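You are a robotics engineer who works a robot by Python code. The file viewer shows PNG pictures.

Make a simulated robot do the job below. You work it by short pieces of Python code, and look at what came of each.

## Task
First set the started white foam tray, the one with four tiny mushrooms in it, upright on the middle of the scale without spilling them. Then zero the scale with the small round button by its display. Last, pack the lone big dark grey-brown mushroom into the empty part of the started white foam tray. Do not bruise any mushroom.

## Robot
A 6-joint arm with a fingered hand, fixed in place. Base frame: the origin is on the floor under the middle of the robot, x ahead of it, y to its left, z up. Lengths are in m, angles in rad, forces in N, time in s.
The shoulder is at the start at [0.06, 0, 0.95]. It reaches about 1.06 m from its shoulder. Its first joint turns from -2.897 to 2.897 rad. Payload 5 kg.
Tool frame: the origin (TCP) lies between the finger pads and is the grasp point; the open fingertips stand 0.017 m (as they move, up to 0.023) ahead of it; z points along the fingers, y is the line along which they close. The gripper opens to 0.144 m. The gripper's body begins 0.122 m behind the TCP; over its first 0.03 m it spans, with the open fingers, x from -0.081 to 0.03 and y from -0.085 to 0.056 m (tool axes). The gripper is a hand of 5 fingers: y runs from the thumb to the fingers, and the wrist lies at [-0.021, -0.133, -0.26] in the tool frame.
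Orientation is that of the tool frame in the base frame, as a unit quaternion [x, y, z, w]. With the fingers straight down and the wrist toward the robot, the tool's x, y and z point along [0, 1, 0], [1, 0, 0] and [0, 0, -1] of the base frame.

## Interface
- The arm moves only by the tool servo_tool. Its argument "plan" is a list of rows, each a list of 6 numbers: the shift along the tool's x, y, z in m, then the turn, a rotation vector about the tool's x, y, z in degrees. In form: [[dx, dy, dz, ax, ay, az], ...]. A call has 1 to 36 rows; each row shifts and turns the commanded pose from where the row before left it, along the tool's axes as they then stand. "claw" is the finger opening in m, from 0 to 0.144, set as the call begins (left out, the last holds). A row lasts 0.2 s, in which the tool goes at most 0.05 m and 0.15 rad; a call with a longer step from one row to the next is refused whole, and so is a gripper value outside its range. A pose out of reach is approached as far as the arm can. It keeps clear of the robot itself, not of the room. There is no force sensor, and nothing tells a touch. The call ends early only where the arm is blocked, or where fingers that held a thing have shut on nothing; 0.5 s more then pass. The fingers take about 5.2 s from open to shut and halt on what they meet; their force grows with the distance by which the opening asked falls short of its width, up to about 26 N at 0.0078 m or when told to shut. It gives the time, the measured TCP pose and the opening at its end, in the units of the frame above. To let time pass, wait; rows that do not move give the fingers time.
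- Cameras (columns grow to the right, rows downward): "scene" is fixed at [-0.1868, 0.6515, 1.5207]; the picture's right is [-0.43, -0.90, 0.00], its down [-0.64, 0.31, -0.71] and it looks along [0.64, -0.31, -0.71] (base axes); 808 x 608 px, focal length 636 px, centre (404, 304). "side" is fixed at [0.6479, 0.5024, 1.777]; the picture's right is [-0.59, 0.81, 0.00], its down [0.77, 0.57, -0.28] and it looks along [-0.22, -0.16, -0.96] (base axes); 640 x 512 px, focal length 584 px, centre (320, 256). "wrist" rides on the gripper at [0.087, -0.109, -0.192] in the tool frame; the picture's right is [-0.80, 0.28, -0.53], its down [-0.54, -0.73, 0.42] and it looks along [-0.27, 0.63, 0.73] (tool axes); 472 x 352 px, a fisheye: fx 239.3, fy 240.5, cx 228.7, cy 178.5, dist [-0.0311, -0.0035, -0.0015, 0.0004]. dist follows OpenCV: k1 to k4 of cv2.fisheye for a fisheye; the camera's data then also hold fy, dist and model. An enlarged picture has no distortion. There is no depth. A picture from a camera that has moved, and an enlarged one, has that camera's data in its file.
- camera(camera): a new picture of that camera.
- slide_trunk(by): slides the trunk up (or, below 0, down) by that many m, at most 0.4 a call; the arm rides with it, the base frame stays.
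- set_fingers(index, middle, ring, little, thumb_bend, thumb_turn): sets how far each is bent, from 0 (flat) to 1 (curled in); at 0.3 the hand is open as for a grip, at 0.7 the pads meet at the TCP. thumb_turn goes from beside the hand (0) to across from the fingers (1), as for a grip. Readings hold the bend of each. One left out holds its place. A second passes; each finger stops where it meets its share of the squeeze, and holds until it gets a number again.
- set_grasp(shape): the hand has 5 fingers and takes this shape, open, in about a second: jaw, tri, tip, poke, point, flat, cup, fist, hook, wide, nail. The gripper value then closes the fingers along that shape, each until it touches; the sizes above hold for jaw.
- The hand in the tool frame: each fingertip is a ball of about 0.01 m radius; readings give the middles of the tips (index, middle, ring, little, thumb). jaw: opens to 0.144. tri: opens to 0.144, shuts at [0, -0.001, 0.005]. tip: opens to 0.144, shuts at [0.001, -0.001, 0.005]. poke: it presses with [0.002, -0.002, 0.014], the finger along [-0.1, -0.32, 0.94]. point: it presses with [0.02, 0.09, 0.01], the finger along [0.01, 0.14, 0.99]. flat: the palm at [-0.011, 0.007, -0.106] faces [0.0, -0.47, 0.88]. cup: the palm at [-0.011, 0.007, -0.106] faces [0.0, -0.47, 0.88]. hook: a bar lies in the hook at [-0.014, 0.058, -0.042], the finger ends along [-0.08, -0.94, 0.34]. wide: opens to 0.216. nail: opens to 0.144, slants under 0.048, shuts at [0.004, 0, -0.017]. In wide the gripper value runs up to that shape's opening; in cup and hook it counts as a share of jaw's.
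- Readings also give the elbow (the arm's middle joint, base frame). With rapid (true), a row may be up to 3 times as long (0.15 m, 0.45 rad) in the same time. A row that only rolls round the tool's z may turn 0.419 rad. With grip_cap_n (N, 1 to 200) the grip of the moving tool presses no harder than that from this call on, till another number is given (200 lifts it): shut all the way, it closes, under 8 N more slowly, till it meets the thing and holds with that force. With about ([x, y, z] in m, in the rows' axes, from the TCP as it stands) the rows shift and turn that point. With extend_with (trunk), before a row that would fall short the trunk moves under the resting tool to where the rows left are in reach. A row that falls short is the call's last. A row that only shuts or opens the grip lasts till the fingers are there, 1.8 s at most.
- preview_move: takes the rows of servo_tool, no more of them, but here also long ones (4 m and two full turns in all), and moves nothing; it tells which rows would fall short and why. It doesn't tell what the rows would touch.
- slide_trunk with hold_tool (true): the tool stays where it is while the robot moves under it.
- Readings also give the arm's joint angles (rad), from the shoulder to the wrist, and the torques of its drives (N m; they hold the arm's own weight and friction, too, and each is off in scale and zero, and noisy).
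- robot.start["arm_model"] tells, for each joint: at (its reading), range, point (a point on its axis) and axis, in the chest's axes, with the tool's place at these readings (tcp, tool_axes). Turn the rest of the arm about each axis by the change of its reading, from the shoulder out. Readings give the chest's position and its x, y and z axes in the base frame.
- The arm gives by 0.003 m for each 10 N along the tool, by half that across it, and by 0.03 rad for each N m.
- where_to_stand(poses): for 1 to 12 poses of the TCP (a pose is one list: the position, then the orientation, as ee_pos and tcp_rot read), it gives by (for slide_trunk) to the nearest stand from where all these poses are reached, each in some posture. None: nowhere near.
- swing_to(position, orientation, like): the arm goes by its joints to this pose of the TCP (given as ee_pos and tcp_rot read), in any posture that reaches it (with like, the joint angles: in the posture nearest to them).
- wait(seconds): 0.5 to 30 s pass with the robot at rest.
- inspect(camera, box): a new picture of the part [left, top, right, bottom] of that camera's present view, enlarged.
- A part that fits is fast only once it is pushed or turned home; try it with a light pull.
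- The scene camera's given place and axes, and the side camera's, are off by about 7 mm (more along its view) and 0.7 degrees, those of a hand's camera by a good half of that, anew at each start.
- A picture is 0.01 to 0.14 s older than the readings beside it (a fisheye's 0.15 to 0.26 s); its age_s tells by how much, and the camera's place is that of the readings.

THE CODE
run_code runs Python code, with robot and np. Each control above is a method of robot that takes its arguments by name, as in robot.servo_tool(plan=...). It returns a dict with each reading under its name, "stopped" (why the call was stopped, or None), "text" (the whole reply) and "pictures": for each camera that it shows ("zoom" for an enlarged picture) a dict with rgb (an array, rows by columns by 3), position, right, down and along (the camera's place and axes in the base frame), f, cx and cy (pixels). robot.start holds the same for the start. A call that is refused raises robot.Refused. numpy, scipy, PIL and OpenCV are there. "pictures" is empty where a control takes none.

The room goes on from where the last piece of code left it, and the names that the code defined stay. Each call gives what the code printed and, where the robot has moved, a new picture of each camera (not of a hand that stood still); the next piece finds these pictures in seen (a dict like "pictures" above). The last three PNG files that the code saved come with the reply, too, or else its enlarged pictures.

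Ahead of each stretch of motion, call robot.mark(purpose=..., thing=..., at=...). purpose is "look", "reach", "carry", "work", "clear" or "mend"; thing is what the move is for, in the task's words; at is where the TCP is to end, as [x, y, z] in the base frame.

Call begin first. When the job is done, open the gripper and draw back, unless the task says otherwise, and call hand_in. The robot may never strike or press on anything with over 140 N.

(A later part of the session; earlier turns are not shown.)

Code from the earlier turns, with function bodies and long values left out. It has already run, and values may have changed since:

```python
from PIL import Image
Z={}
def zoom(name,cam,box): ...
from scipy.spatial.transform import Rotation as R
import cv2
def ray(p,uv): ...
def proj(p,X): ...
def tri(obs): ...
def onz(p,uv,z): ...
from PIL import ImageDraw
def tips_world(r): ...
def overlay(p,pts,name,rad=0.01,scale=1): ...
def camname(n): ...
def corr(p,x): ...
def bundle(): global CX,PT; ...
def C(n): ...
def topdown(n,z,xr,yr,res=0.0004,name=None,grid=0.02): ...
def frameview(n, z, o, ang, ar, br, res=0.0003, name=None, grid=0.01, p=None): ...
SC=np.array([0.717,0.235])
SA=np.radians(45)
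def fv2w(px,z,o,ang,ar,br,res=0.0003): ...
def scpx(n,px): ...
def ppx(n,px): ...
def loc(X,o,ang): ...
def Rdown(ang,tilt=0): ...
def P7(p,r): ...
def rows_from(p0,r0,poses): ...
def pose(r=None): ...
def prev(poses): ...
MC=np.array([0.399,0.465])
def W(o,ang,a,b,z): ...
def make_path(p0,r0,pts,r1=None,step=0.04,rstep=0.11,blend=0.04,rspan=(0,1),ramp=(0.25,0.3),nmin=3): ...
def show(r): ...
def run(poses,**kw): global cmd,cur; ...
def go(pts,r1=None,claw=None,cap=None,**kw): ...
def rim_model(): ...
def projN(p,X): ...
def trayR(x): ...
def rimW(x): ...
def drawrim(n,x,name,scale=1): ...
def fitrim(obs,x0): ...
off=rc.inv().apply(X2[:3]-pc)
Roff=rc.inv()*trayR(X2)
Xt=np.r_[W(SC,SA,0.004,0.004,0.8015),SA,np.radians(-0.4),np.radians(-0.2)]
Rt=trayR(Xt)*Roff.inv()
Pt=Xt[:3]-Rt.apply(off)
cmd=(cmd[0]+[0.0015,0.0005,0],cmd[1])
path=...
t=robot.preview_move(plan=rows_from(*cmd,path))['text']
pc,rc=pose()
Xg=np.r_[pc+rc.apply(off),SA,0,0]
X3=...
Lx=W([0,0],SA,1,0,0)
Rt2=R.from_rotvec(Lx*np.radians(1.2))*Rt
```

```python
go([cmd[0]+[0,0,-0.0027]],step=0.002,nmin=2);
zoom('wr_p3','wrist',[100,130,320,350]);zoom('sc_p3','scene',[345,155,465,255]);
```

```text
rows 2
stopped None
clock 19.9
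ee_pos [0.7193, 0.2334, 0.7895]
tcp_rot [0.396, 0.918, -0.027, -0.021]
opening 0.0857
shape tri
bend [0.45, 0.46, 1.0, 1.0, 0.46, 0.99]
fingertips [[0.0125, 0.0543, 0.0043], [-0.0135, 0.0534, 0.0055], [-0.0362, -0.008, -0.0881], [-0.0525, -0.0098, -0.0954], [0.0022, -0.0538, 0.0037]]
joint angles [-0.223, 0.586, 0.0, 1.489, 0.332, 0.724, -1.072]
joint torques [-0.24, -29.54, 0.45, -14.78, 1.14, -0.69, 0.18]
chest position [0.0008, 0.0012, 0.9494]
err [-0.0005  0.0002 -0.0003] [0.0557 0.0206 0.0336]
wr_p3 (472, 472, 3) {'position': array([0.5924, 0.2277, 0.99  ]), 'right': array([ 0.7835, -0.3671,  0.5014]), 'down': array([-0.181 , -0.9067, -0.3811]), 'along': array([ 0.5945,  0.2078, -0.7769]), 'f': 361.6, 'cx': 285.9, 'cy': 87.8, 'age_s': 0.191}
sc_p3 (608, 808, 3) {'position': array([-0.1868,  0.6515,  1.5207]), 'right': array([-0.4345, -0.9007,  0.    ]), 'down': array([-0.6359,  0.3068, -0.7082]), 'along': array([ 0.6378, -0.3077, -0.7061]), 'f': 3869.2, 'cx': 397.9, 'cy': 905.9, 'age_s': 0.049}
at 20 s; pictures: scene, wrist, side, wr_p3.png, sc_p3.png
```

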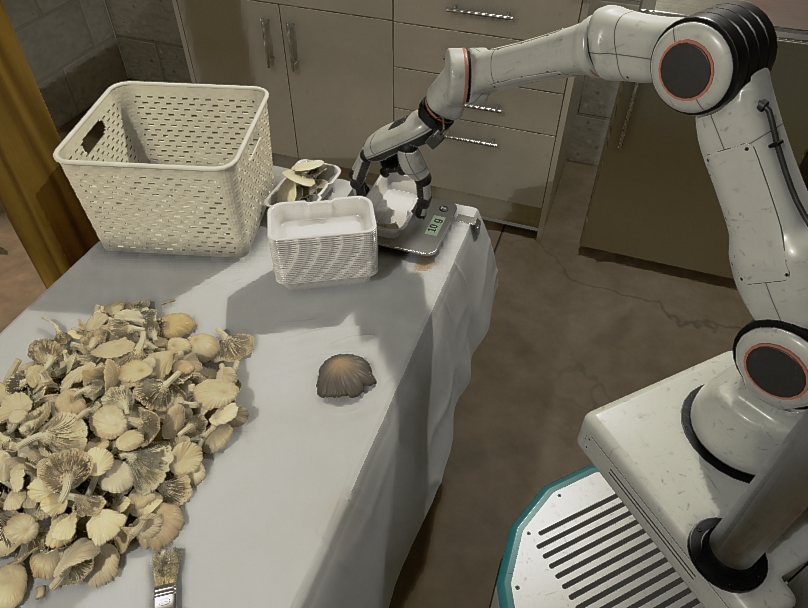

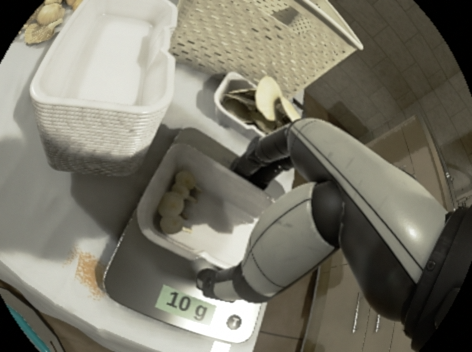

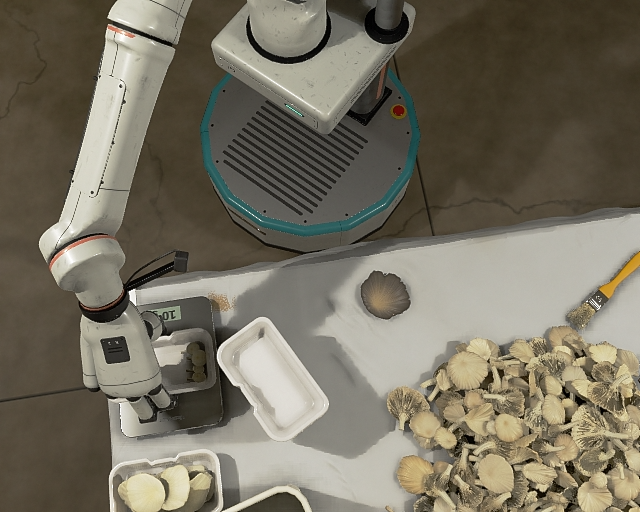

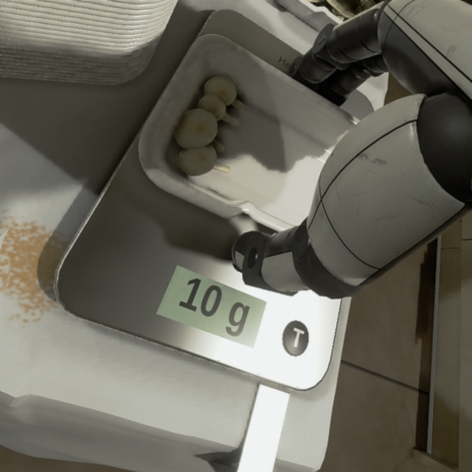

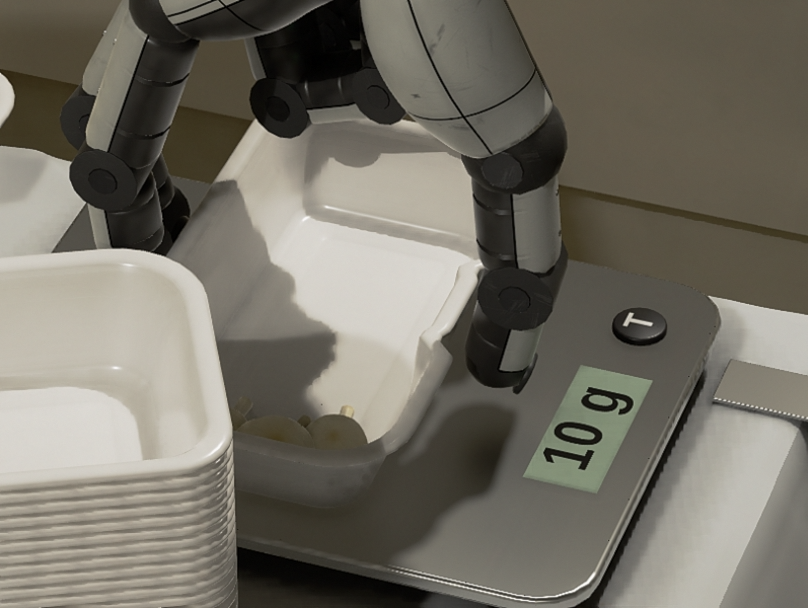

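```python
B=PT['button'].copy()
Rb=Rdown(np.radians(35),np.radians(12));print(Rb.apply([-0.1,-0.32,0.94]),Rb.apply([0,0,1]))
tipo=np.array([0.002,-0.002,0.014])
Pb=B-Rb.apply(tipo)
if abs(Rb.apply([-0.1,-0.32,0.94])[2])<0.95:
    Rb=Rdown(np.radians(35),np.radians(-12));Pb=B-Rb.apply(tipo)
print(Rb.apply([-0.1,-0.32,0.94]),Pb)
H=Pb+[0,0,0.06]
robot.mark(purpose='clear',thing='started white foam tray',at=[float(v) for v in H])
cur=robot.servo_tool(plan=[[0]*6],claw=0.13);show(cur)
if cur['opening']>0.124:
    go([cmd[0]+[0,0,0.06],H],Rb,step=0.025,blend=0.025,rspan=(0.3,1));
    zoom('si_t','side',[90,275,250,445]);zoom('sc_t','scene',[345,135,485,255]);zoom('wr_t','wrist',[100,80,320,300]);
```

```text
[-0.3591 -0.3735 -0.8529] [-0.1703 -0.1193 -0.9781]
[-0.039  -0.1494 -0.986 ] [0.6984 0.1347 0.7843]
stopped None
clock 21.5
ee_pos [0.7197, 0.2333, 0.7895]
tcp_rot [0.396, 0.918, -0.027, -0.021]
opening 0.1288
shape tri
bend [0.34, 0.34, 0.95, 0.96, 0.34, 0.98]
fingertips [[0.0127, 0.0752, 0.0053], [-0.013, 0.0749, 0.005], [-0.0348, -0.0107, -0.0792], [-0.052, -0.0112, -0.0881], [0.0006, -0.0765, 0.0041]]
joint angles [-0.223, 0.586, 0.0, 1.489, 0.333, 0.723, -1.072]
joint torques [-0.61, -30.5, 0.54, -13.93, 1.22, -0.86, 0.23]
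chest position [0.0007, 0.0012, 0.9494]
rows 9
stopped None
clock 23.8
ee_pos [0.6983, 0.1338, 0.8428]
tcp_rot [0.461, 0.881, 0.095, 0.048]
opening 0.1292
shape tri
bend [0.34, 0.34, 0.95, 0.96, 0.34, 0.98]
fingertips [[0.0127, 0.0752, 0.0053], [-0.013, 0.0749, 0.005], [-0.0346, -0.01, -0.0779], [-0.0509, -0.0113, -0.0879], [0.0006, -0.0765, 0.0041]]
joint angles [-0.019, 0.297, 0.0, 1.89, 1.047, 0.546, -1.696]
joint torques [-1.13, -23.76, 0.63, -14.43, 1.43, 0.62, 0.36]
chest position [0.0005, 0.0008, 0.9494]
err [-0.0001 -0.0009 -0.0015] [-0.2191  0.1217  0.2561]
si_t (512, 640, 3) {'position': array([0.6479, 0.5024, 1.777 ]), 'right': array([-0.5927,  0.8055,  0.    ]), 'down': array([ 0.7741,  0.5696, -0.2763]), 'along': array([-0.2225, -0.1637, -0.9611]), 'f': 1758.5, 'cx': 771.8, 'cy': -57.2, 'age_s': 0.046}
sc_t (608, 808, 3) {'position': array([-0.1868,  0.6515,  1.5207]), 'right': array([-0.4345, -0.9007,  0.    ]), 'down': array([-0.6359,  0.3068, -0.7082]), 'along': array([ 0.6378, -0.3077, -0.7061]), 'f': 3224.4, 'cx': 348.3, 'cy': 856.3, 'age_s': 0.034}
wr_t (472, 472, 3) {'position': array([0.5288, 0.1197, 1.0079]), 'right': array([ 0.593 , -0.5579,  0.5807]), 'down': array([-0.1983, -0.8001, -0.5661]), 'along': array([ 0.7804,  0.2206, -0.5851]), 'f': 415.0, 'cx': 283.8, 'cy': 205.9, 'age_s': 0.209}
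at 24 s; pictures: scene, wrist, side, si_t.png, sc_t.png, wr_t.png
```

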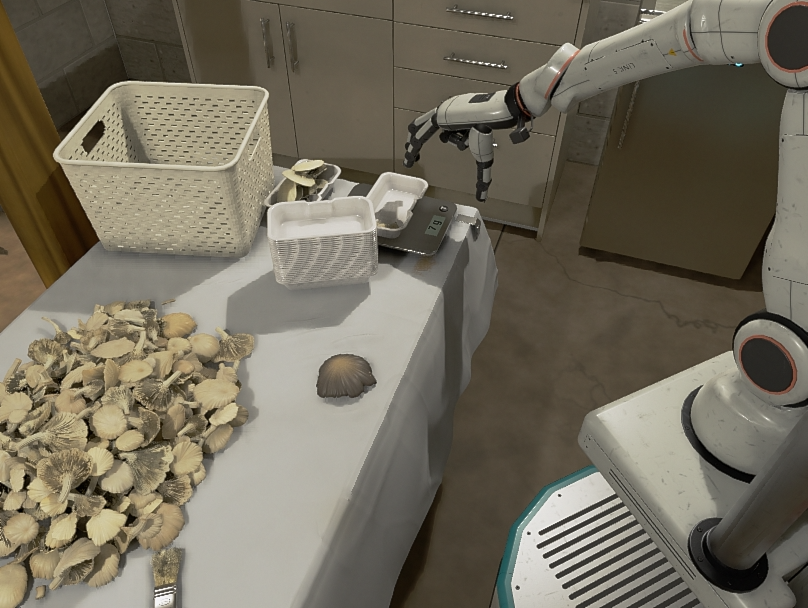

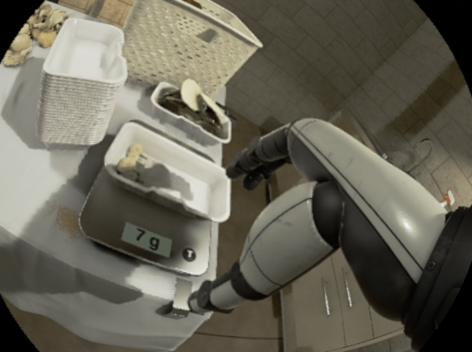

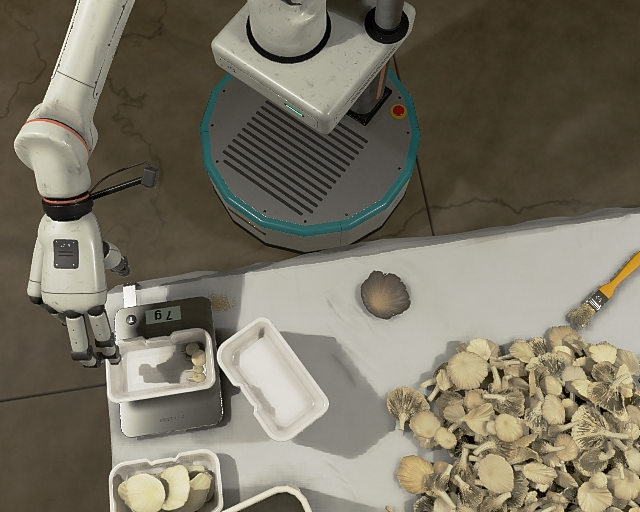

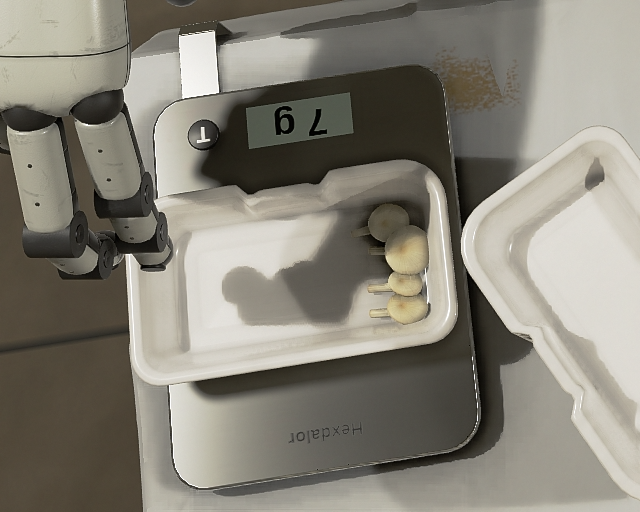

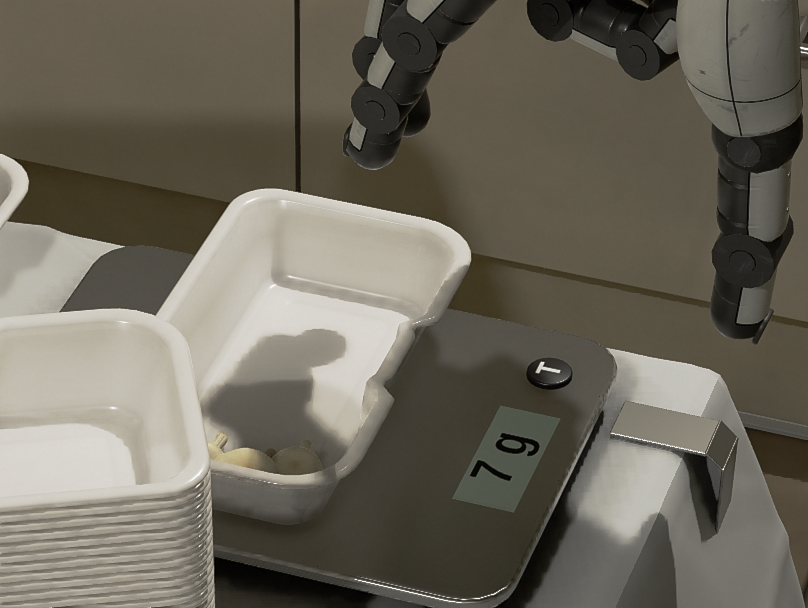

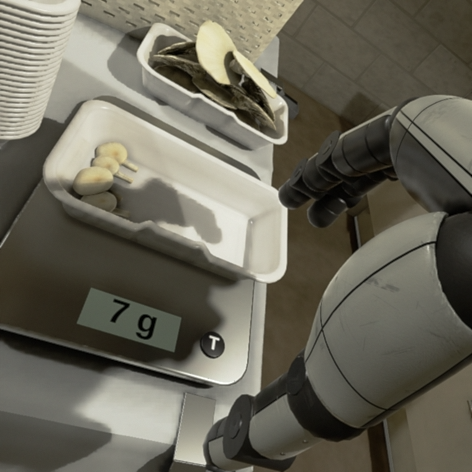

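```python
for o in [[('sc_t',(436,320)),('si_t',(235,185)),('wr_t',(208,262))],[('sc_t',(394,398)),('si_t',(328,171)),('wr_t',(135,229))]]:
    X,e=tri([(C(n),uv) for n,uv in o]);print(loc(X,SC,SA),e)
print(tri([(C('sc_t'),(549,371)),(C('si_t'),(203.5,134.5)),(C('wr_t'),(212.5,343.5))]),B)
frameview('si_t',0.80,SC,SA,(-0.12,0.12),(-0.12,0.12),name='o1.png')
robot.mark(purpose='reach',thing='small round button of the scale',at=[float(v) for v in Pb])
cur=robot.set_grasp(shape='poke');show(cur)
tip=np.array(cur['fingertips'][0])
Pb=B+[0,0,0.0102]-Rb.apply(tip);print(Pb)
go([Pb+[0,0,0.012]],step=0.016);
zoom('sc_b','scene',[385,155,485,235]);zoom('wr_b','wrist',[150,150,290,290]);
print([loc(t,SC,SA) for t in tips_world(cur)],loc(B,SC,SA))
```

```text
[ 0.0314 -0.0453  0.7994] [0.0021 0.0004 0.0021]
[-0.0201 -0.0453  0.8005] [0.0009 0.0002 0.0011]
(array([0.6979, 0.1362, 0.7688]), array([0.0011, 0.0002, 0.0012])) [0.698  0.1369 0.7702]
stopped None
clock 25.4
ee_pos [0.6974, 0.1343, 0.8428]
tcp_rot [0.461, 0.881, 0.093, 0.048]
opening 0.0001
shape poke
bend [0.71, 0.92, 0.92, 0.93, 1.0, 0.96]
fingertips [[0.0025, 0.0029, 0.006], [-0.0119, -0.0051, -0.064], [-0.0352, -0.0102, -0.0712], [-0.055, -0.0128, -0.0806], [0.0141, 0.0011, -0.057]]
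joint angles [-0.021, 0.295, 0.0, 1.892, 1.042, 0.545, -1.691]
joint torques [-0.63, -23.51, 0.65, -14.5, 1.53, 0.71, 0.27]
chest position [0.0004, 0.0008, 0.9494]
[0.6961 0.1325 0.7856]
rows 4
stopped None
clock 26.6
ee_pos [0.6966, 0.1305, 0.7966]
tcp_rot [0.46, 0.882, 0.092, 0.046]
opening 0.0001
shape poke
bend [0.71, 0.93, 0.95, 0.96, 1.0, 1.0]
fingertips [[0.0026, 0.0009, 0.005], [-0.0126, -0.005, -0.0665], [-0.0347, -0.0103, -0.0783], [-0.0538, -0.0121, -0.0881], [0.0079, -0.004, -0.0582]]
joint angles [-0.012, 0.361, 0.0, 1.93, 1.253, 0.518, -1.916]
joint torques [-0.39, -24.62, 0.51, -13.46, 1.25, 1.37, 0.32]
chest position [0.0006, 0.0008, 0.9494]
err [ 0.0005 -0.002  -0.001 ] [0.1945 0.1821 0.107 ]
sc_b (608, 808, 3) {'position': array([-0.1868,  0.6515,  1.5207]), 'right': array([-0.4345, -0.9007,  0.    ]), 'down': array([-0.6359,  0.3068, -0.7082]), 'along': array([ 0.6378, -0.3077, -0.7061]), 'f': 4836.6, 'cx': 168.4, 'cy': 1132.4, 'age_s': 0.04}
wr_b (472, 472, 3) {'position': array([0.526 , 0.1172, 0.9621]), 'right': array([ 0.5945, -0.5574,  0.5795]), 'down': array([-0.1991, -0.8004, -0.5656]), 'along': array([ 0.779 ,  0.2209, -0.5868]), 'f': 714.2, 'cx': 267.4, 'cy': 91.5, 'age_s': 0.182}
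[array([ 0.0572, -0.086 ,  0.7919]), array([ 0.0689, -0.1088,  0.8606]), array([ 0.0893, -0.1201,  0.871 ]), array([ 0.1075, -0.1272,  0.8802]), array([ 0.0491, -0.1025,  0.8528])] [ 0.056  -0.0828  0.7702]
at 27 s; pictures: scene, wrist, side, o1.png, sc_b.png, wr_b.png
```

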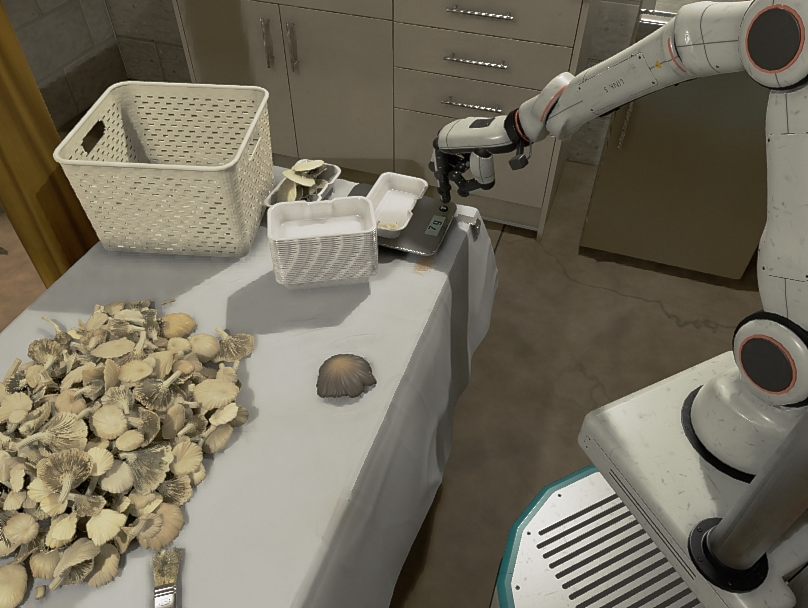

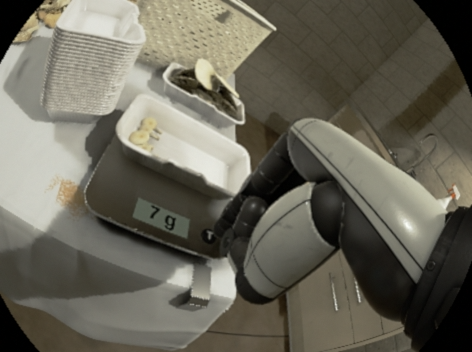

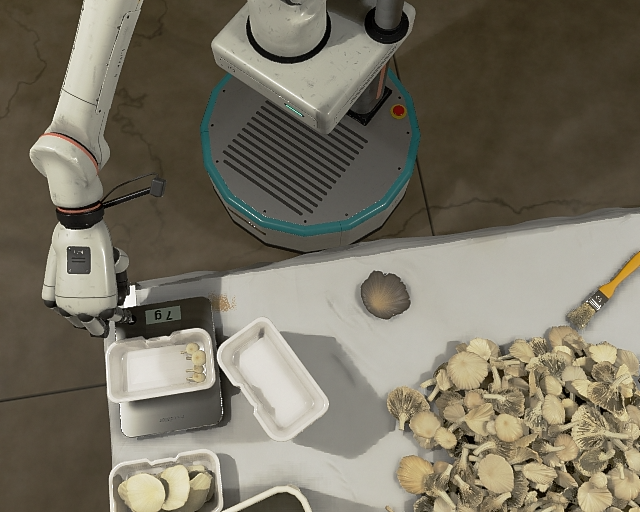

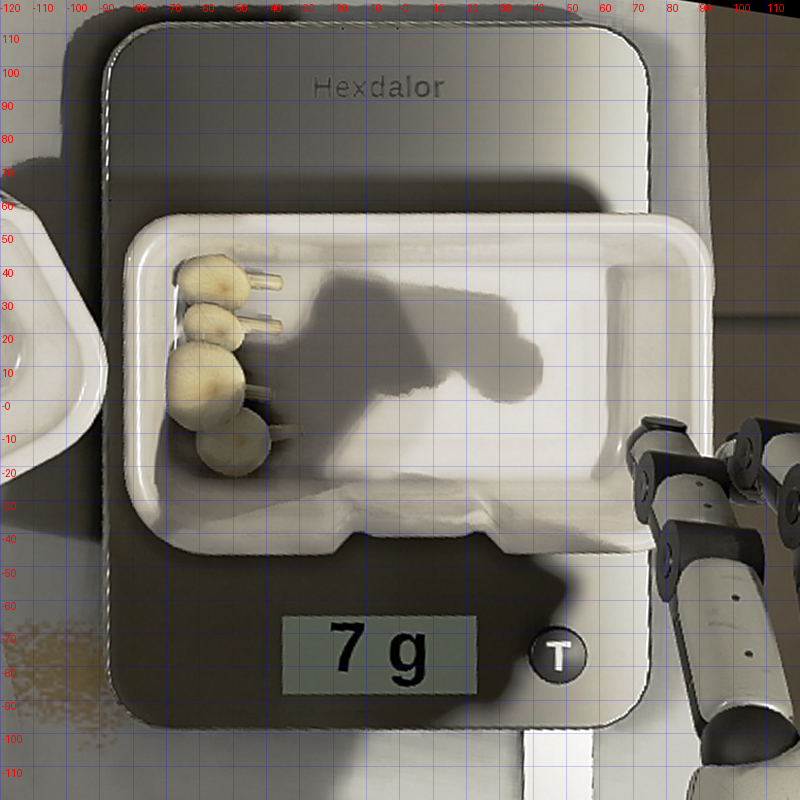

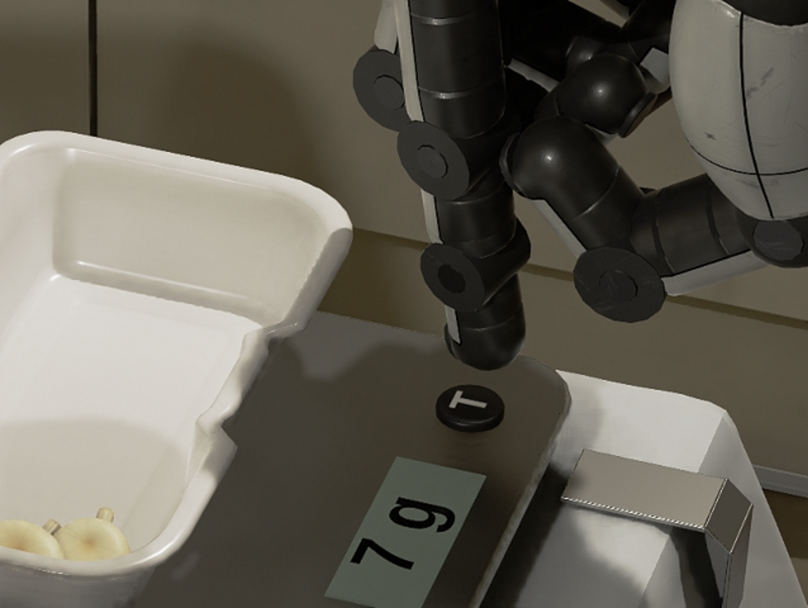

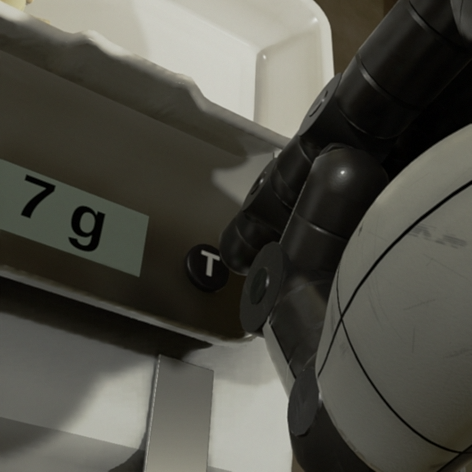

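```python
X,e=tri([(C('sc_b'),(486,331)),(C('wr_b'),(248,246))]);print(loc(X,SC,SA),e, loc(onz(C('sc_b'),(486,331),0.7919),SC,SA),loc(onz(C('wr_b'),(248,246),0.7919),SC,SA))
d=W([0,0],SA,-0.0012,0.0032,0)
Pp=cmd[0]+d+[0,0,-0.0152]
robot.mark(purpose='work',thing='small round button of the scale',at=[float(v) for v in Pp])
go([cmd[0]+d+[0,0,-0.007],Pp],step=0.005,blend=0.003,ramp=(0.2,0.5));
zoom('sc_b2','scene',[385,165,485,245]);zoom('wr_b2','wrist',[120,150,280,290]);
print(loc(tips_world(cur)[0],SC,SA))
```

```text
[ 0.057  -0.0861  0.7922] [0.001 0.001] [ 0.0587 -0.0852  0.7919] [ 0.0564 -0.0871  0.7919]
rows 5
stopped None
clock 27.9
ee_pos [0.6992, 0.1349, 0.7833]
tcp_rot [0.46, 0.882, 0.093, 0.047]
opening 0.0001
shape poke
bend [0.71, 0.93, 0.95, 0.96, 1.0, 1.0]
fingertips [[0.0028, -0.0003, 0.0044], [-0.0126, -0.005, -0.0665], [-0.0347, -0.0103, -0.0783], [-0.0538, -0.0121, -0.0881], [0.008, -0.0044, -0.0578]]
joint angles [-0.023, 0.393, 0.0, 1.929, 1.325, 0.504, -1.977]
joint torques [-0.86, -23.31, 0.63, -11.23, 0.79, 1.19, 0.23]
chest position [0.0005, 0.0008, 0.9495]
err [ 0.0017 -0.0007  0.0009] [0.0408 0.1336 0.1019]
sc_b2 (608, 808, 3) {'position': array([-0.1868,  0.6515,  1.5207]), 'right': array([-0.4345, -0.9007,  0.    ]), 'down': array([-0.6359,  0.3068, -0.7082]), 'along': array([ 0.6378, -0.3077, -0.7061]), 'f': 4836.6, 'cx': 168.4, 'cy': 1056.4, 'age_s': 0.035}
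wr_b2 (472, 472, 3) {'position': array([0.5283, 0.1222, 0.948 ]), 'right': array([ 0.5937, -0.5584,  0.5794]), 'down': array([-0.1986, -0.7994, -0.5669]), 'along': array([ 0.7798,  0.2215, -0.5856]), 'f': 606.1, 'cx': 327.8, 'cy': 107.6, 'age_s': 0.177}
[ 0.0555 -0.0823  0.7789]
at 28 s; pictures: scene, wrist, side, sc_b2.png, wr_b2.png
```

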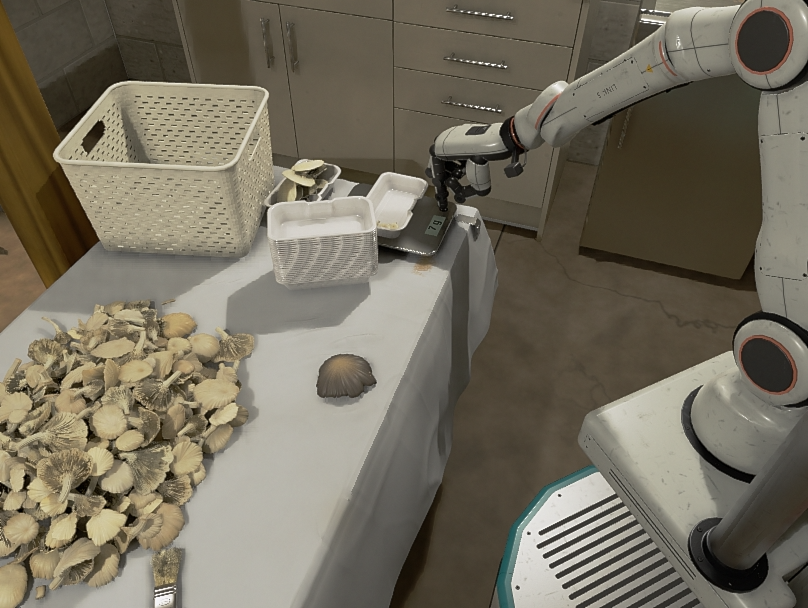

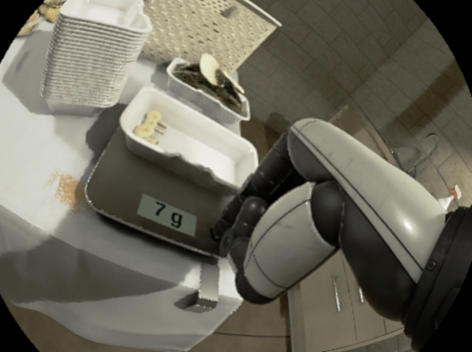

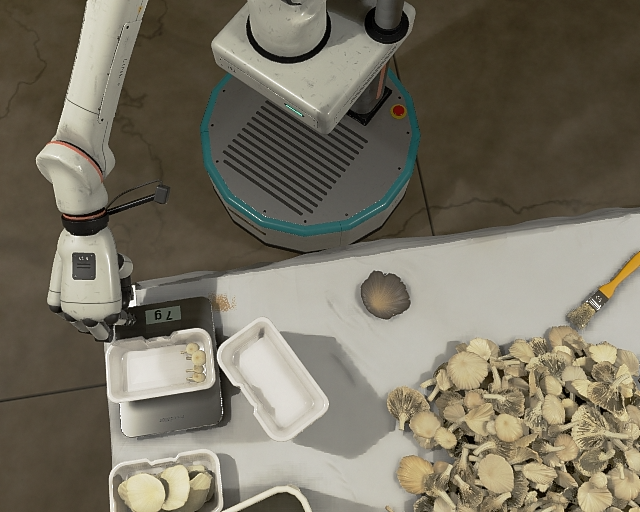

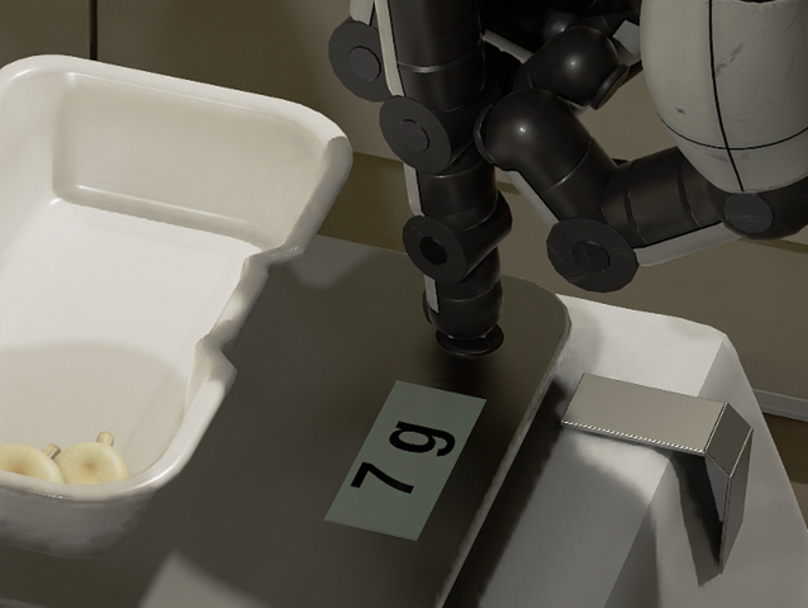

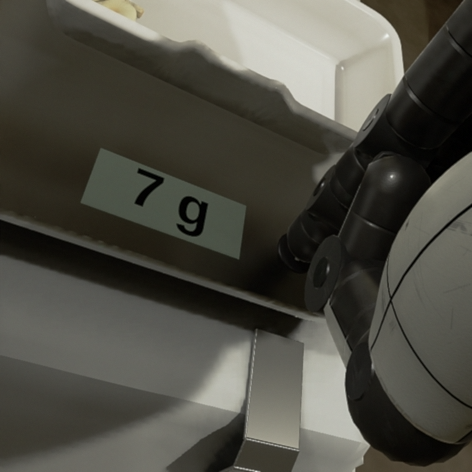

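```python
H2=W(SC,SA,0.035,-0.115,0.845)
robot.mark(purpose='clear',thing='small round button of the scale',at=[float(v) for v in H2])
go([cmd[0]+[0,0,0.03],H2],Rdown(np.radians(30),np.radians(-9)),step=0.022,blend=0.02,rspan=(0.3,1));
zoom('sc_b3','scene',[365,165,485,255]);
```

```text
rows 5
stopped None
clock 29.4
ee_pos [0.6615, 0.127, 0.8437]
tcp_rot [0.499, 0.863, 0.072, 0.038]
opening 0.0001
shape poke
bend [0.71, 0.93, 0.95, 0.96, 1.0, 1.0]
fingertips [[0.0036, 0.001, 0.0037], [-0.0126, -0.005, -0.0665], [-0.0347, -0.0103, -0.0783], [-0.0538, -0.0121, -0.0881], [0.008, -0.0044, -0.0578]]
joint angles [-0.047, 0.192, 0.0, 2.009, 0.96, 0.449, -1.492]
joint torques [-0.64, -21.37, 0.65, -14.19, 1.1, 0.18, 0.3]
chest position [0.0004, 0.0008, 0.9494]
err [ 0.0011 -0.0019 -0.0013] [-0.331   0.3472  0.1016]
sc_b3 (608, 808, 3) {'position': array([-0.1868,  0.6515,  1.5207]), 'right': array([-0.4345, -0.9007,  0.    ]), 'down': array([-0.6359,  0.3068, -0.7082]), 'along': array([ 0.6378, -0.3077, -0.7061]), 'f': 4285.0, 'cx': 262.6, 'cy': 936.9, 'age_s': 0.046}
at 29 s; pictures: scene, wrist, side, sc_b3.png
```

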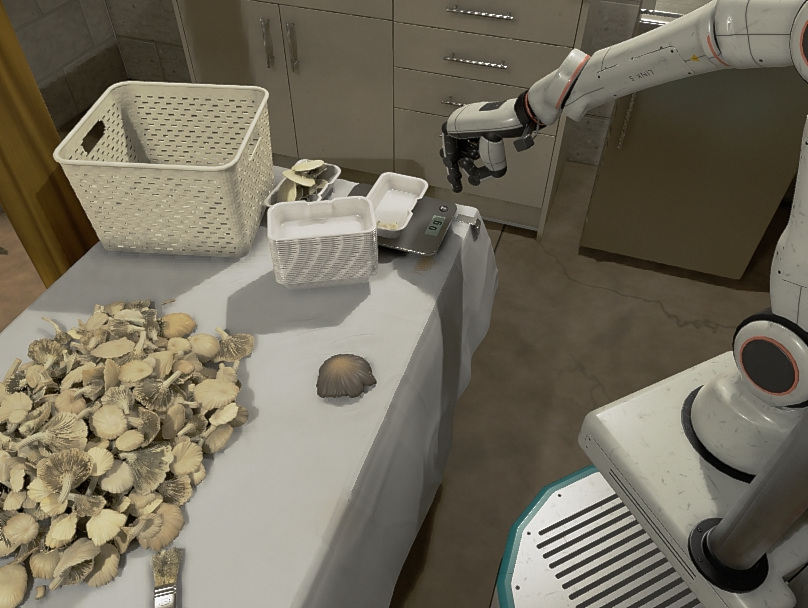

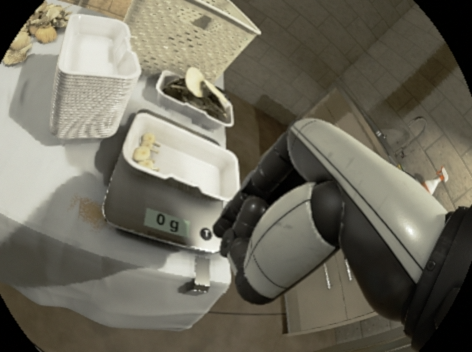

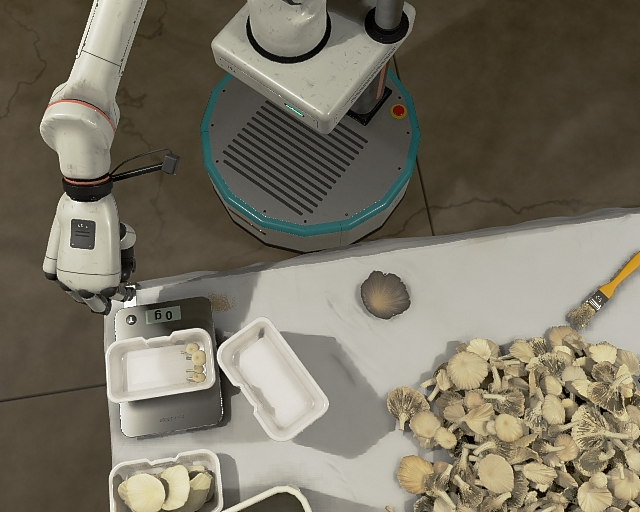

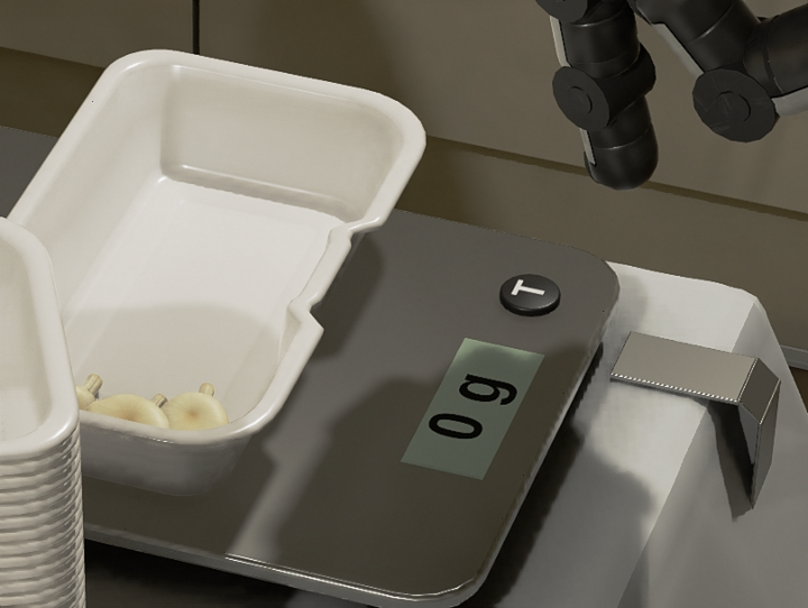

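```python
MP={'notch1':((320,135),(540,370),(208,313)),'tip':((249,99),(640,354),(224,384)),'lobe':((348,115),(545,420),(177,320)),'n2':((418,170),(421,449),(149,224)),'n3':((453,225),(338,453),(134,160)),'n4':((471,286),(262,455),(121,101)),'corner':((434,374),(193,383),(148,41))}
for k,(a,b,c) in MP.items():
    X,e=tri([(C('si_mush'),a),(C('sc_mush'),b),(C('wr_mush'),c)]);print(k,loc(X,MC,0),e)
def outline(n,thr,seed):
    im=cv2.GaussianBlur(Z[n]['rgb'].astype(float),(0,0),1);m=((im[...,2]<thr)|(im[...,0]-im[...,2]>22)).astype('u1')
    m=cv2.morphologyEx(m,cv2.MORPH_CLOSE,np.ones((5,5)))
    cs,_=cv2.findContours(m,cv2.RETR_EXTERNAL,cv2.CHAIN_APPROX_NONE)
    return [c for c in cs if cv2.pointPolygonTest(c,seed,False)>0][0][:,0].astype(float)+0.5
Os=outline('si_mush',108,(320,260));Oc=outline('sc_mush',108,(400,300))
im=Image.fromarray(Z['si_mush']['rgb']);d=ImageDraw.Draw(im);d.line([tuple(p) for p in Os],fill='red');im.save('o1.png')
EDGE=[]
for q in Os[::18]:
    zs=np.arange(0.735,0.79,0.00025);Xs=np.array([onz(C('si_mush'),q,z) for z in zs]);U=projN(C('sc_mush'),Xs)
    ins=np.array([cv2.pointPolygonTest(Oc.astype('f4'),(float(u),float(v)),False)>0 for u,v in U])
    l=loc(onz(C('si_mush'),q,0.757),MC,0)
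    if ins.any(): print(np.round(l[:2]*1000), 'z range',round(zs[ins].min(),4),round(zs[ins].max(),4))
OL=np.array([onz(C('si_mush'),q,0.757)[:2] for q in Os])
for a in range(-40,91,5):
    dd=OL@[np.cos(np.radians(a)),np.sin(np.radians(a))];print(a,round(np.ptp(dd),4),end='; ')
```

```text
notch1 [ 0.0191 -0.0273  0.7594] [0.0001 0.0001 0.0002]
tip [ 0.0414 -0.0261  0.7513] [0.0002 0.0002 0.0003]
lobe [ 0.0158 -0.0372  0.7565] [0.0003 0.0001 0.0002]
n2 [-0.0097 -0.0348  0.7591] [0.001  0.0007 0.0005]
n3 [-0.0254 -0.0282  0.7578] [0.0001 0.0003 0.0003]
n4 [-0.0385 -0.0184  0.7526] [0.0004 0.0003 0.0006]
corner [-0.0445  0.0076  0.7488] [0.0001 0.0003 0.0004]
[ 41. -24.] z range 0.7512 0.7525
[ 42. -18.] z range 0.744 0.7495
[ 42. -12.] z range 0.7367 0.7472
[41. -6.] z range 0.735 0.7662
[43. -0.] z range 0.735 0.7572
[43.  6.] z range 0.735 0.7602
[43. 12.] z range 0.735 0.757
[41. 16.] z range 0.735 0.7587
[38. 20.] z range 0.735 0.7612
[35. 25.] z range 0.735 0.761
[32. 28.] z range 0.735 0.761
[27. 31.] z range 0.735 0.7617
[23. 35.] z range 0.735 0.7615
[19. 37.] z range 0.735 0.762
[14. 40.] z range 0.735 0.7602
[ 8. 42.] z range 0.735 0.7622
[ 1. 43.] z range 0.735 0.7615
[-4. 42.] z range 0.735 0.762
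[-10.  42.] z range 0.735 0.7602
[-15.  41.] z range 0.735 0.76
[-20.  39.] z range 0.735 0.7582
[-24.  37.] z range 0.735 0.757
[-28.  34.] z range 0.735 0.756
[-32.  30.] z range 0.735 0.7557
[-34.  24.] z range 0.735 0.7557
[-37.  20.] z range 0.735 0.7547
[-39.  15.] z range 0.735 0.754
[-43.  11.] z range 0.735 0.7522
[-44.   7.] z range 0.735 0.7565
[-46.   1.] z range 0.742 0.7492
[-48.  -5.] z range 0.749 0.7517
[-47. -10.] z range 0.7502 0.7735
[-45. -15.] z range 0.7522 0.7845
[-41. -18.] z range 0.7512 0.79
[-38. -22.] z range 0.755 0.79
[-34. -25.] z range 0.7555 0.79
[-29. -28.] z range 0.7557 0.79
[-25. -29.] z range 0.7545 0.79
[-22. -33.] z range 0.7587 0.79
[-18. -36.] z range 0.758 0.79
[-13. -38.] z range 0.7592 0.79
[ -8. -37.] z range 0.7567 0.79
[ -5. -41.] z range 0.7572 0.79
[  1. -41.] z range 0.754 0.79
[  7. -41.] z range 0.7535 0.79
[ 11. -39.] z range 0.7525 0.79
[ 16. -37.] z range 0.7545 0.79
[ 19. -32.] z range 0.749 0.79
[ 23. -30.] z range 0.7497 0.79
[ 29. -31.] z range 0.754 0.79
[ 34. -29.] z range 0.751 0.79
[ 38. -25.] z range 0.7482 0.7832
-40 0.0837; -35 0.083; -30 0.0833; -25 0.0832; -20 0.0831; -15 0.0834; -10 0.0838; -5 0.0841; 0 0.084; 5 0.0844; 10 0.0849; 15 0.0849; 20 0.0845; 25 0.0847; 30 0.0864; 35 0.0881; 40 0.0898; 45 0.091; 50 0.0914; 55 0.0913; 60 0.0906; 65 0.0915; 70 0.0916; 75 0.0911; 80 0.0911; 85 0.0911; 90 0.092;
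at 29 s; pictures: o1.png
```

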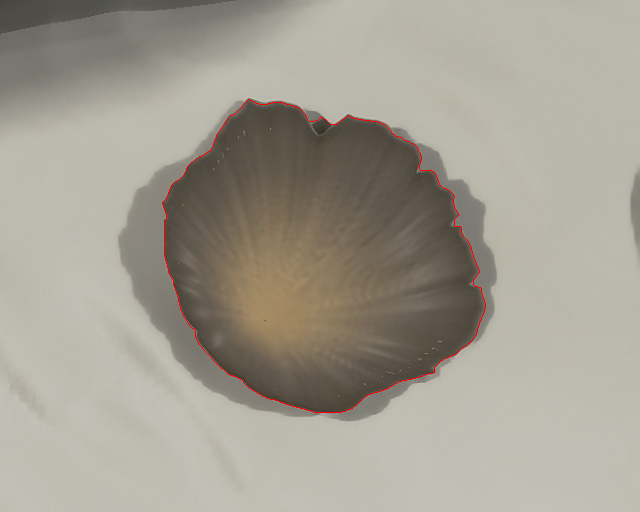

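```python
zoom('si_t2','side',[95,305,225,425])
TT=W(SC,SA,0.0056,0.005,0)[:2]
frameview('si_t2',0.80,TT,SA,(-0.1,0.1),(-0.07,0.07),res=0.00022,name='o1.png')
ab=np.array([loc(np.r_[p,0],MC,0)[:2] for p in OL[::4]]);cen=np.array([-0.0005,0.0012])
ang=np.degrees(np.arctan2(ab[:,0],ab[:,1]))
zt=np.interp(ang,[-180,-160,-140,-115,-85,-60,-40,-15,0,55,75,95,120,145,180],[.756,.759,.757,.752,.749,.754,.756,.760,.762,.761,.757,.750,.750,.755,.756])
def inner(a,b):
    r=np.where(b>0,0.0115,0.018);qa=np.abs(a)-(0.0815-r);qb=np.abs(b)-(0.0445-r)
    dd=r-(np.hypot(np.maximum(qa,0),np.maximum(qb,0))+np.minimum(np.maximum(qa,qb),0))
    return np.minimum(dd,b+0.0445-0.0062*np.clip((0.0258-np.abs(a))/0.0068,0,1))
for yaw in(-40,-30,-22,-15,-8,0,10,20):
    t=np.radians(yaw);q=ab-cen;xy=np.c_[q[:,1],-q[:,0]]
    A=xy@[np.sin(t),-np.cos(t)];Bq=xy@[np.cos(t),np.sin(t)];out=[]
    for a0 in(0.02,0.024,0.028,0.032,0.036):
        best=max(((inner(A+a0,Bq+b0)/0.3+(zt-0.76)).min(),b0) for b0 in np.arange(-0.005,0.008,0.00025))
        out.append('%.0f:%.1f@%.1f'%(a0*1e3,best[0]*1e3,best[1]*1e3))
    print(yaw,out,np.round([A.min(),A.max(),Bq.min(),Bq.max()],4))
MY=np.radians(-20);Rm=Rdown(MY);M0=W(MC,0,*cen,0.765)
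prev([(W(SC,SA,-0.25,-0.15,0.85),Rdown(np.radians(5))),(M0+[0,0,0.05],Rm),(M0,Rm),(M0+[0,0,0.06],Rm),(W(SC,SA,-0.2,-0.04,0.93),Rdown(np.radians(15))),(W(TT,SA,0.03,0,0.89),Rdown(SA)),(W(TT,SA,0.03,0,0.815),Rdown(SA))])
print(loc(M0,SC,SA))
```

```text
si_t2 (512, 640, 3) {'position': array([0.6479, 0.5024, 1.777 ]), 'right': array([-0.5927,  0.8055,  0.    ]), 'down': array([ 0.7741,  0.5696, -0.2763]), 'along': array([-0.2225, -0.1637, -0.9611]), 'f': 2491.1, 'cx': 1002.7, 'cy': -209.1, 'age_s': 0.024}
-40 ['20:-4.5@4.8', '24:-4.5@4.8', '28:-4.5@4.8', '32:-6.0@5.0', '36:-19.3@7.8'] [-0.0429  0.0483 -0.0421  0.0415]
-30 ['20:0.8@3.5', '24:0.8@3.5', '28:0.8@3.5', '32:-7.6@6.0', '36:-20.9@7.8'] [-0.0418  0.0488 -0.042   0.0412]
-22 ['20:-0.8@3.8', '24:-0.8@3.8', '28:2.2@3.0', '32:-5.4@5.3', '36:-18.7@7.8'] [-0.0435  0.0482 -0.0417  0.0413]
-15 ['20:0.6@3.3', '24:0.6@3.3', '28:0.7@3.3', '32:-0.8@3.8', '36:-14.2@7.8'] [-0.0443  0.0468 -0.0418  0.0414]
-8 ['20:-0.6@3.5', '24:1.8@3.0', '28:2.8@2.5', '32:2.8@2.5', '36:-9.0@6.0'] [-0.046   0.0452 -0.0424  0.0415]
0 ['20:-2.8@4.3', '24:-1.2@3.8', '28:3.8@2.3', '32:4.7@2.0', '36:-3.5@4.3'] [-0.0473  0.0446 -0.0424  0.0416]
10 ['20:-5.1@3.8', '24:-3.3@3.3', '28:-2.8@3.3', '32:0.6@2.3', '36:-3.6@3.5'] [-0.0477  0.0454 -0.0427  0.0421]
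20 ['20:-6.3@3.3', '24:-6.3@3.3', '28:-5.1@3.0', '32:-1.8@2.0', '36:-2.7@2.3'] [-0.0476  0.0456 -0.0421  0.0422]
every row is in reach
fingertips at the last pose, as now bent (base frame): [[0.743, 0.218, 0.811], [0.749, 0.203, 0.882], [0.762, 0.183, 0.893], [0.773, 0.169, 0.903], [0.735, 0.217, 0.873]]
[-0.387 -0.061  0.765]
at 29 s; pictures: scene, wrist, side, si_t2.png, o1.png
```

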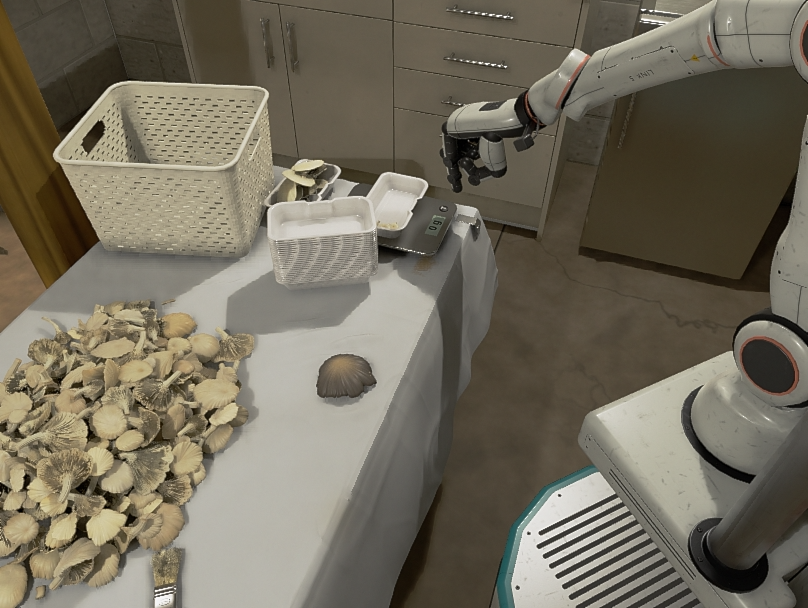

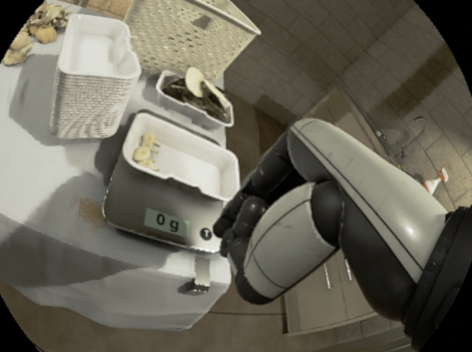

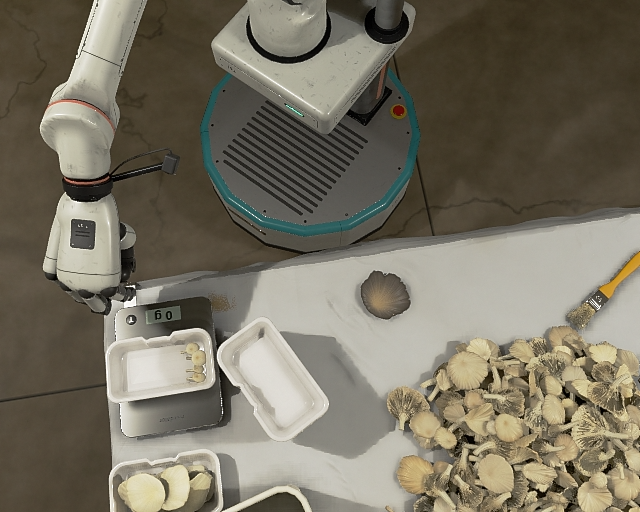

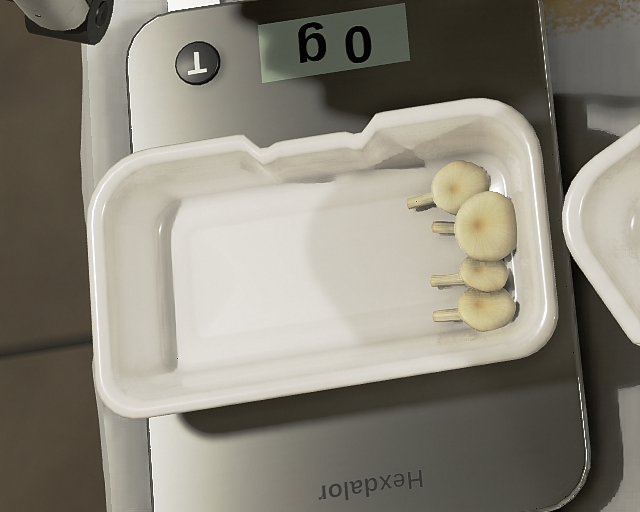

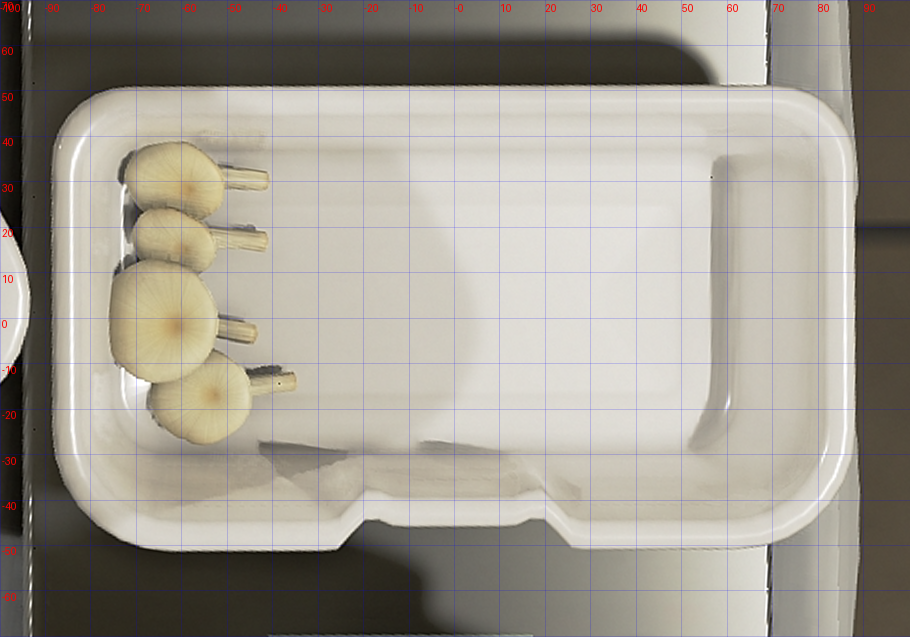

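```python
from scipy.optimize import minimize
q=ab-cen
E0=np.c_[q,zt-0.76]
apex=np.array([0.0,0.015,0.001])
ME=np.vstack([E0]+[np.c_[apex[:2]+(E0[:,:2]-apex[:2])*f,apex[2]+(E0[:,2]-apex[2])*f] for f in(0.95,0.9,0.8,0.7)])
def surf(a,b):
    dd=inner(a,b);return np.where(dd<-0.0065,-0.032,np.clip(-dd/0.33,-0.029,0))
def rest(x):
    a0,b0,yaw,rx,ry=x
    Pm=(R.from_rotvec([rx,ry,0])*R.from_rotvec([0,0,-yaw])).apply(ME)+[a0,b0,0]
    return (surf(Pm[:,0],Pm[:,1])-Pm[:,2]).max(),Pm
for yaw in(-30,-20,-10,0,10):
    for sg in(1,-1):
        best=(1,)
        for a0 in(0.02,0.024,0.028,0.032):
            for b0 in np.arange(-0.008,0.0111,0.001):
                for rx in sg*np.arange(4,26,2):
                    for ry in(-8,-4,0,4,8):
                        h,_=rest([a0,b0,*np.radians([yaw,rx,ry])])
                        if h<best[0]:best=(h,a0,b0,rx,ry)
        Pm=rest([best[1],best[2],*np.radians([yaw,best[3],best[4]])])[1]
        print(yaw,np.round(best,4),Pm[:,1].min().round(4),Pm[:,1].max().round(4))
```

```text
-30 [-0.0116  0.024   0.008  18.      4.    ] -0.0313 0.0468
-30 [ -0.009   0.02   -0.002 -24.      4.   ] -0.0412 0.0362
-20 [-0.0113  0.02    0.01   18.      0.    ] -0.0288 0.0488
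-20 [ -0.0115   0.02    -0.003  -24.       4.    ] -0.0419 0.0355
-10 [-0.0114  0.02    0.009  18.      0.    ] -0.0302 0.0479
-10 [ -0.0135   0.024   -0.004  -24.       4.    ] -0.044 0.0347
0 [-0.011  0.028  0.007 20.    -4.   ] -0.0317 0.0457
0 [ -0.0131   0.024   -0.004  -24.       4.    ] -0.0442 0.0347
10 [-0.0096  0.032   0.006  20.     -4.    ] -0.0326 0.0456
10 [ -0.0124   0.024   -0.004  -24.       8.    ] -0.0447 0.0347
at 29 s; pictures: none, as the robot has not moved
```

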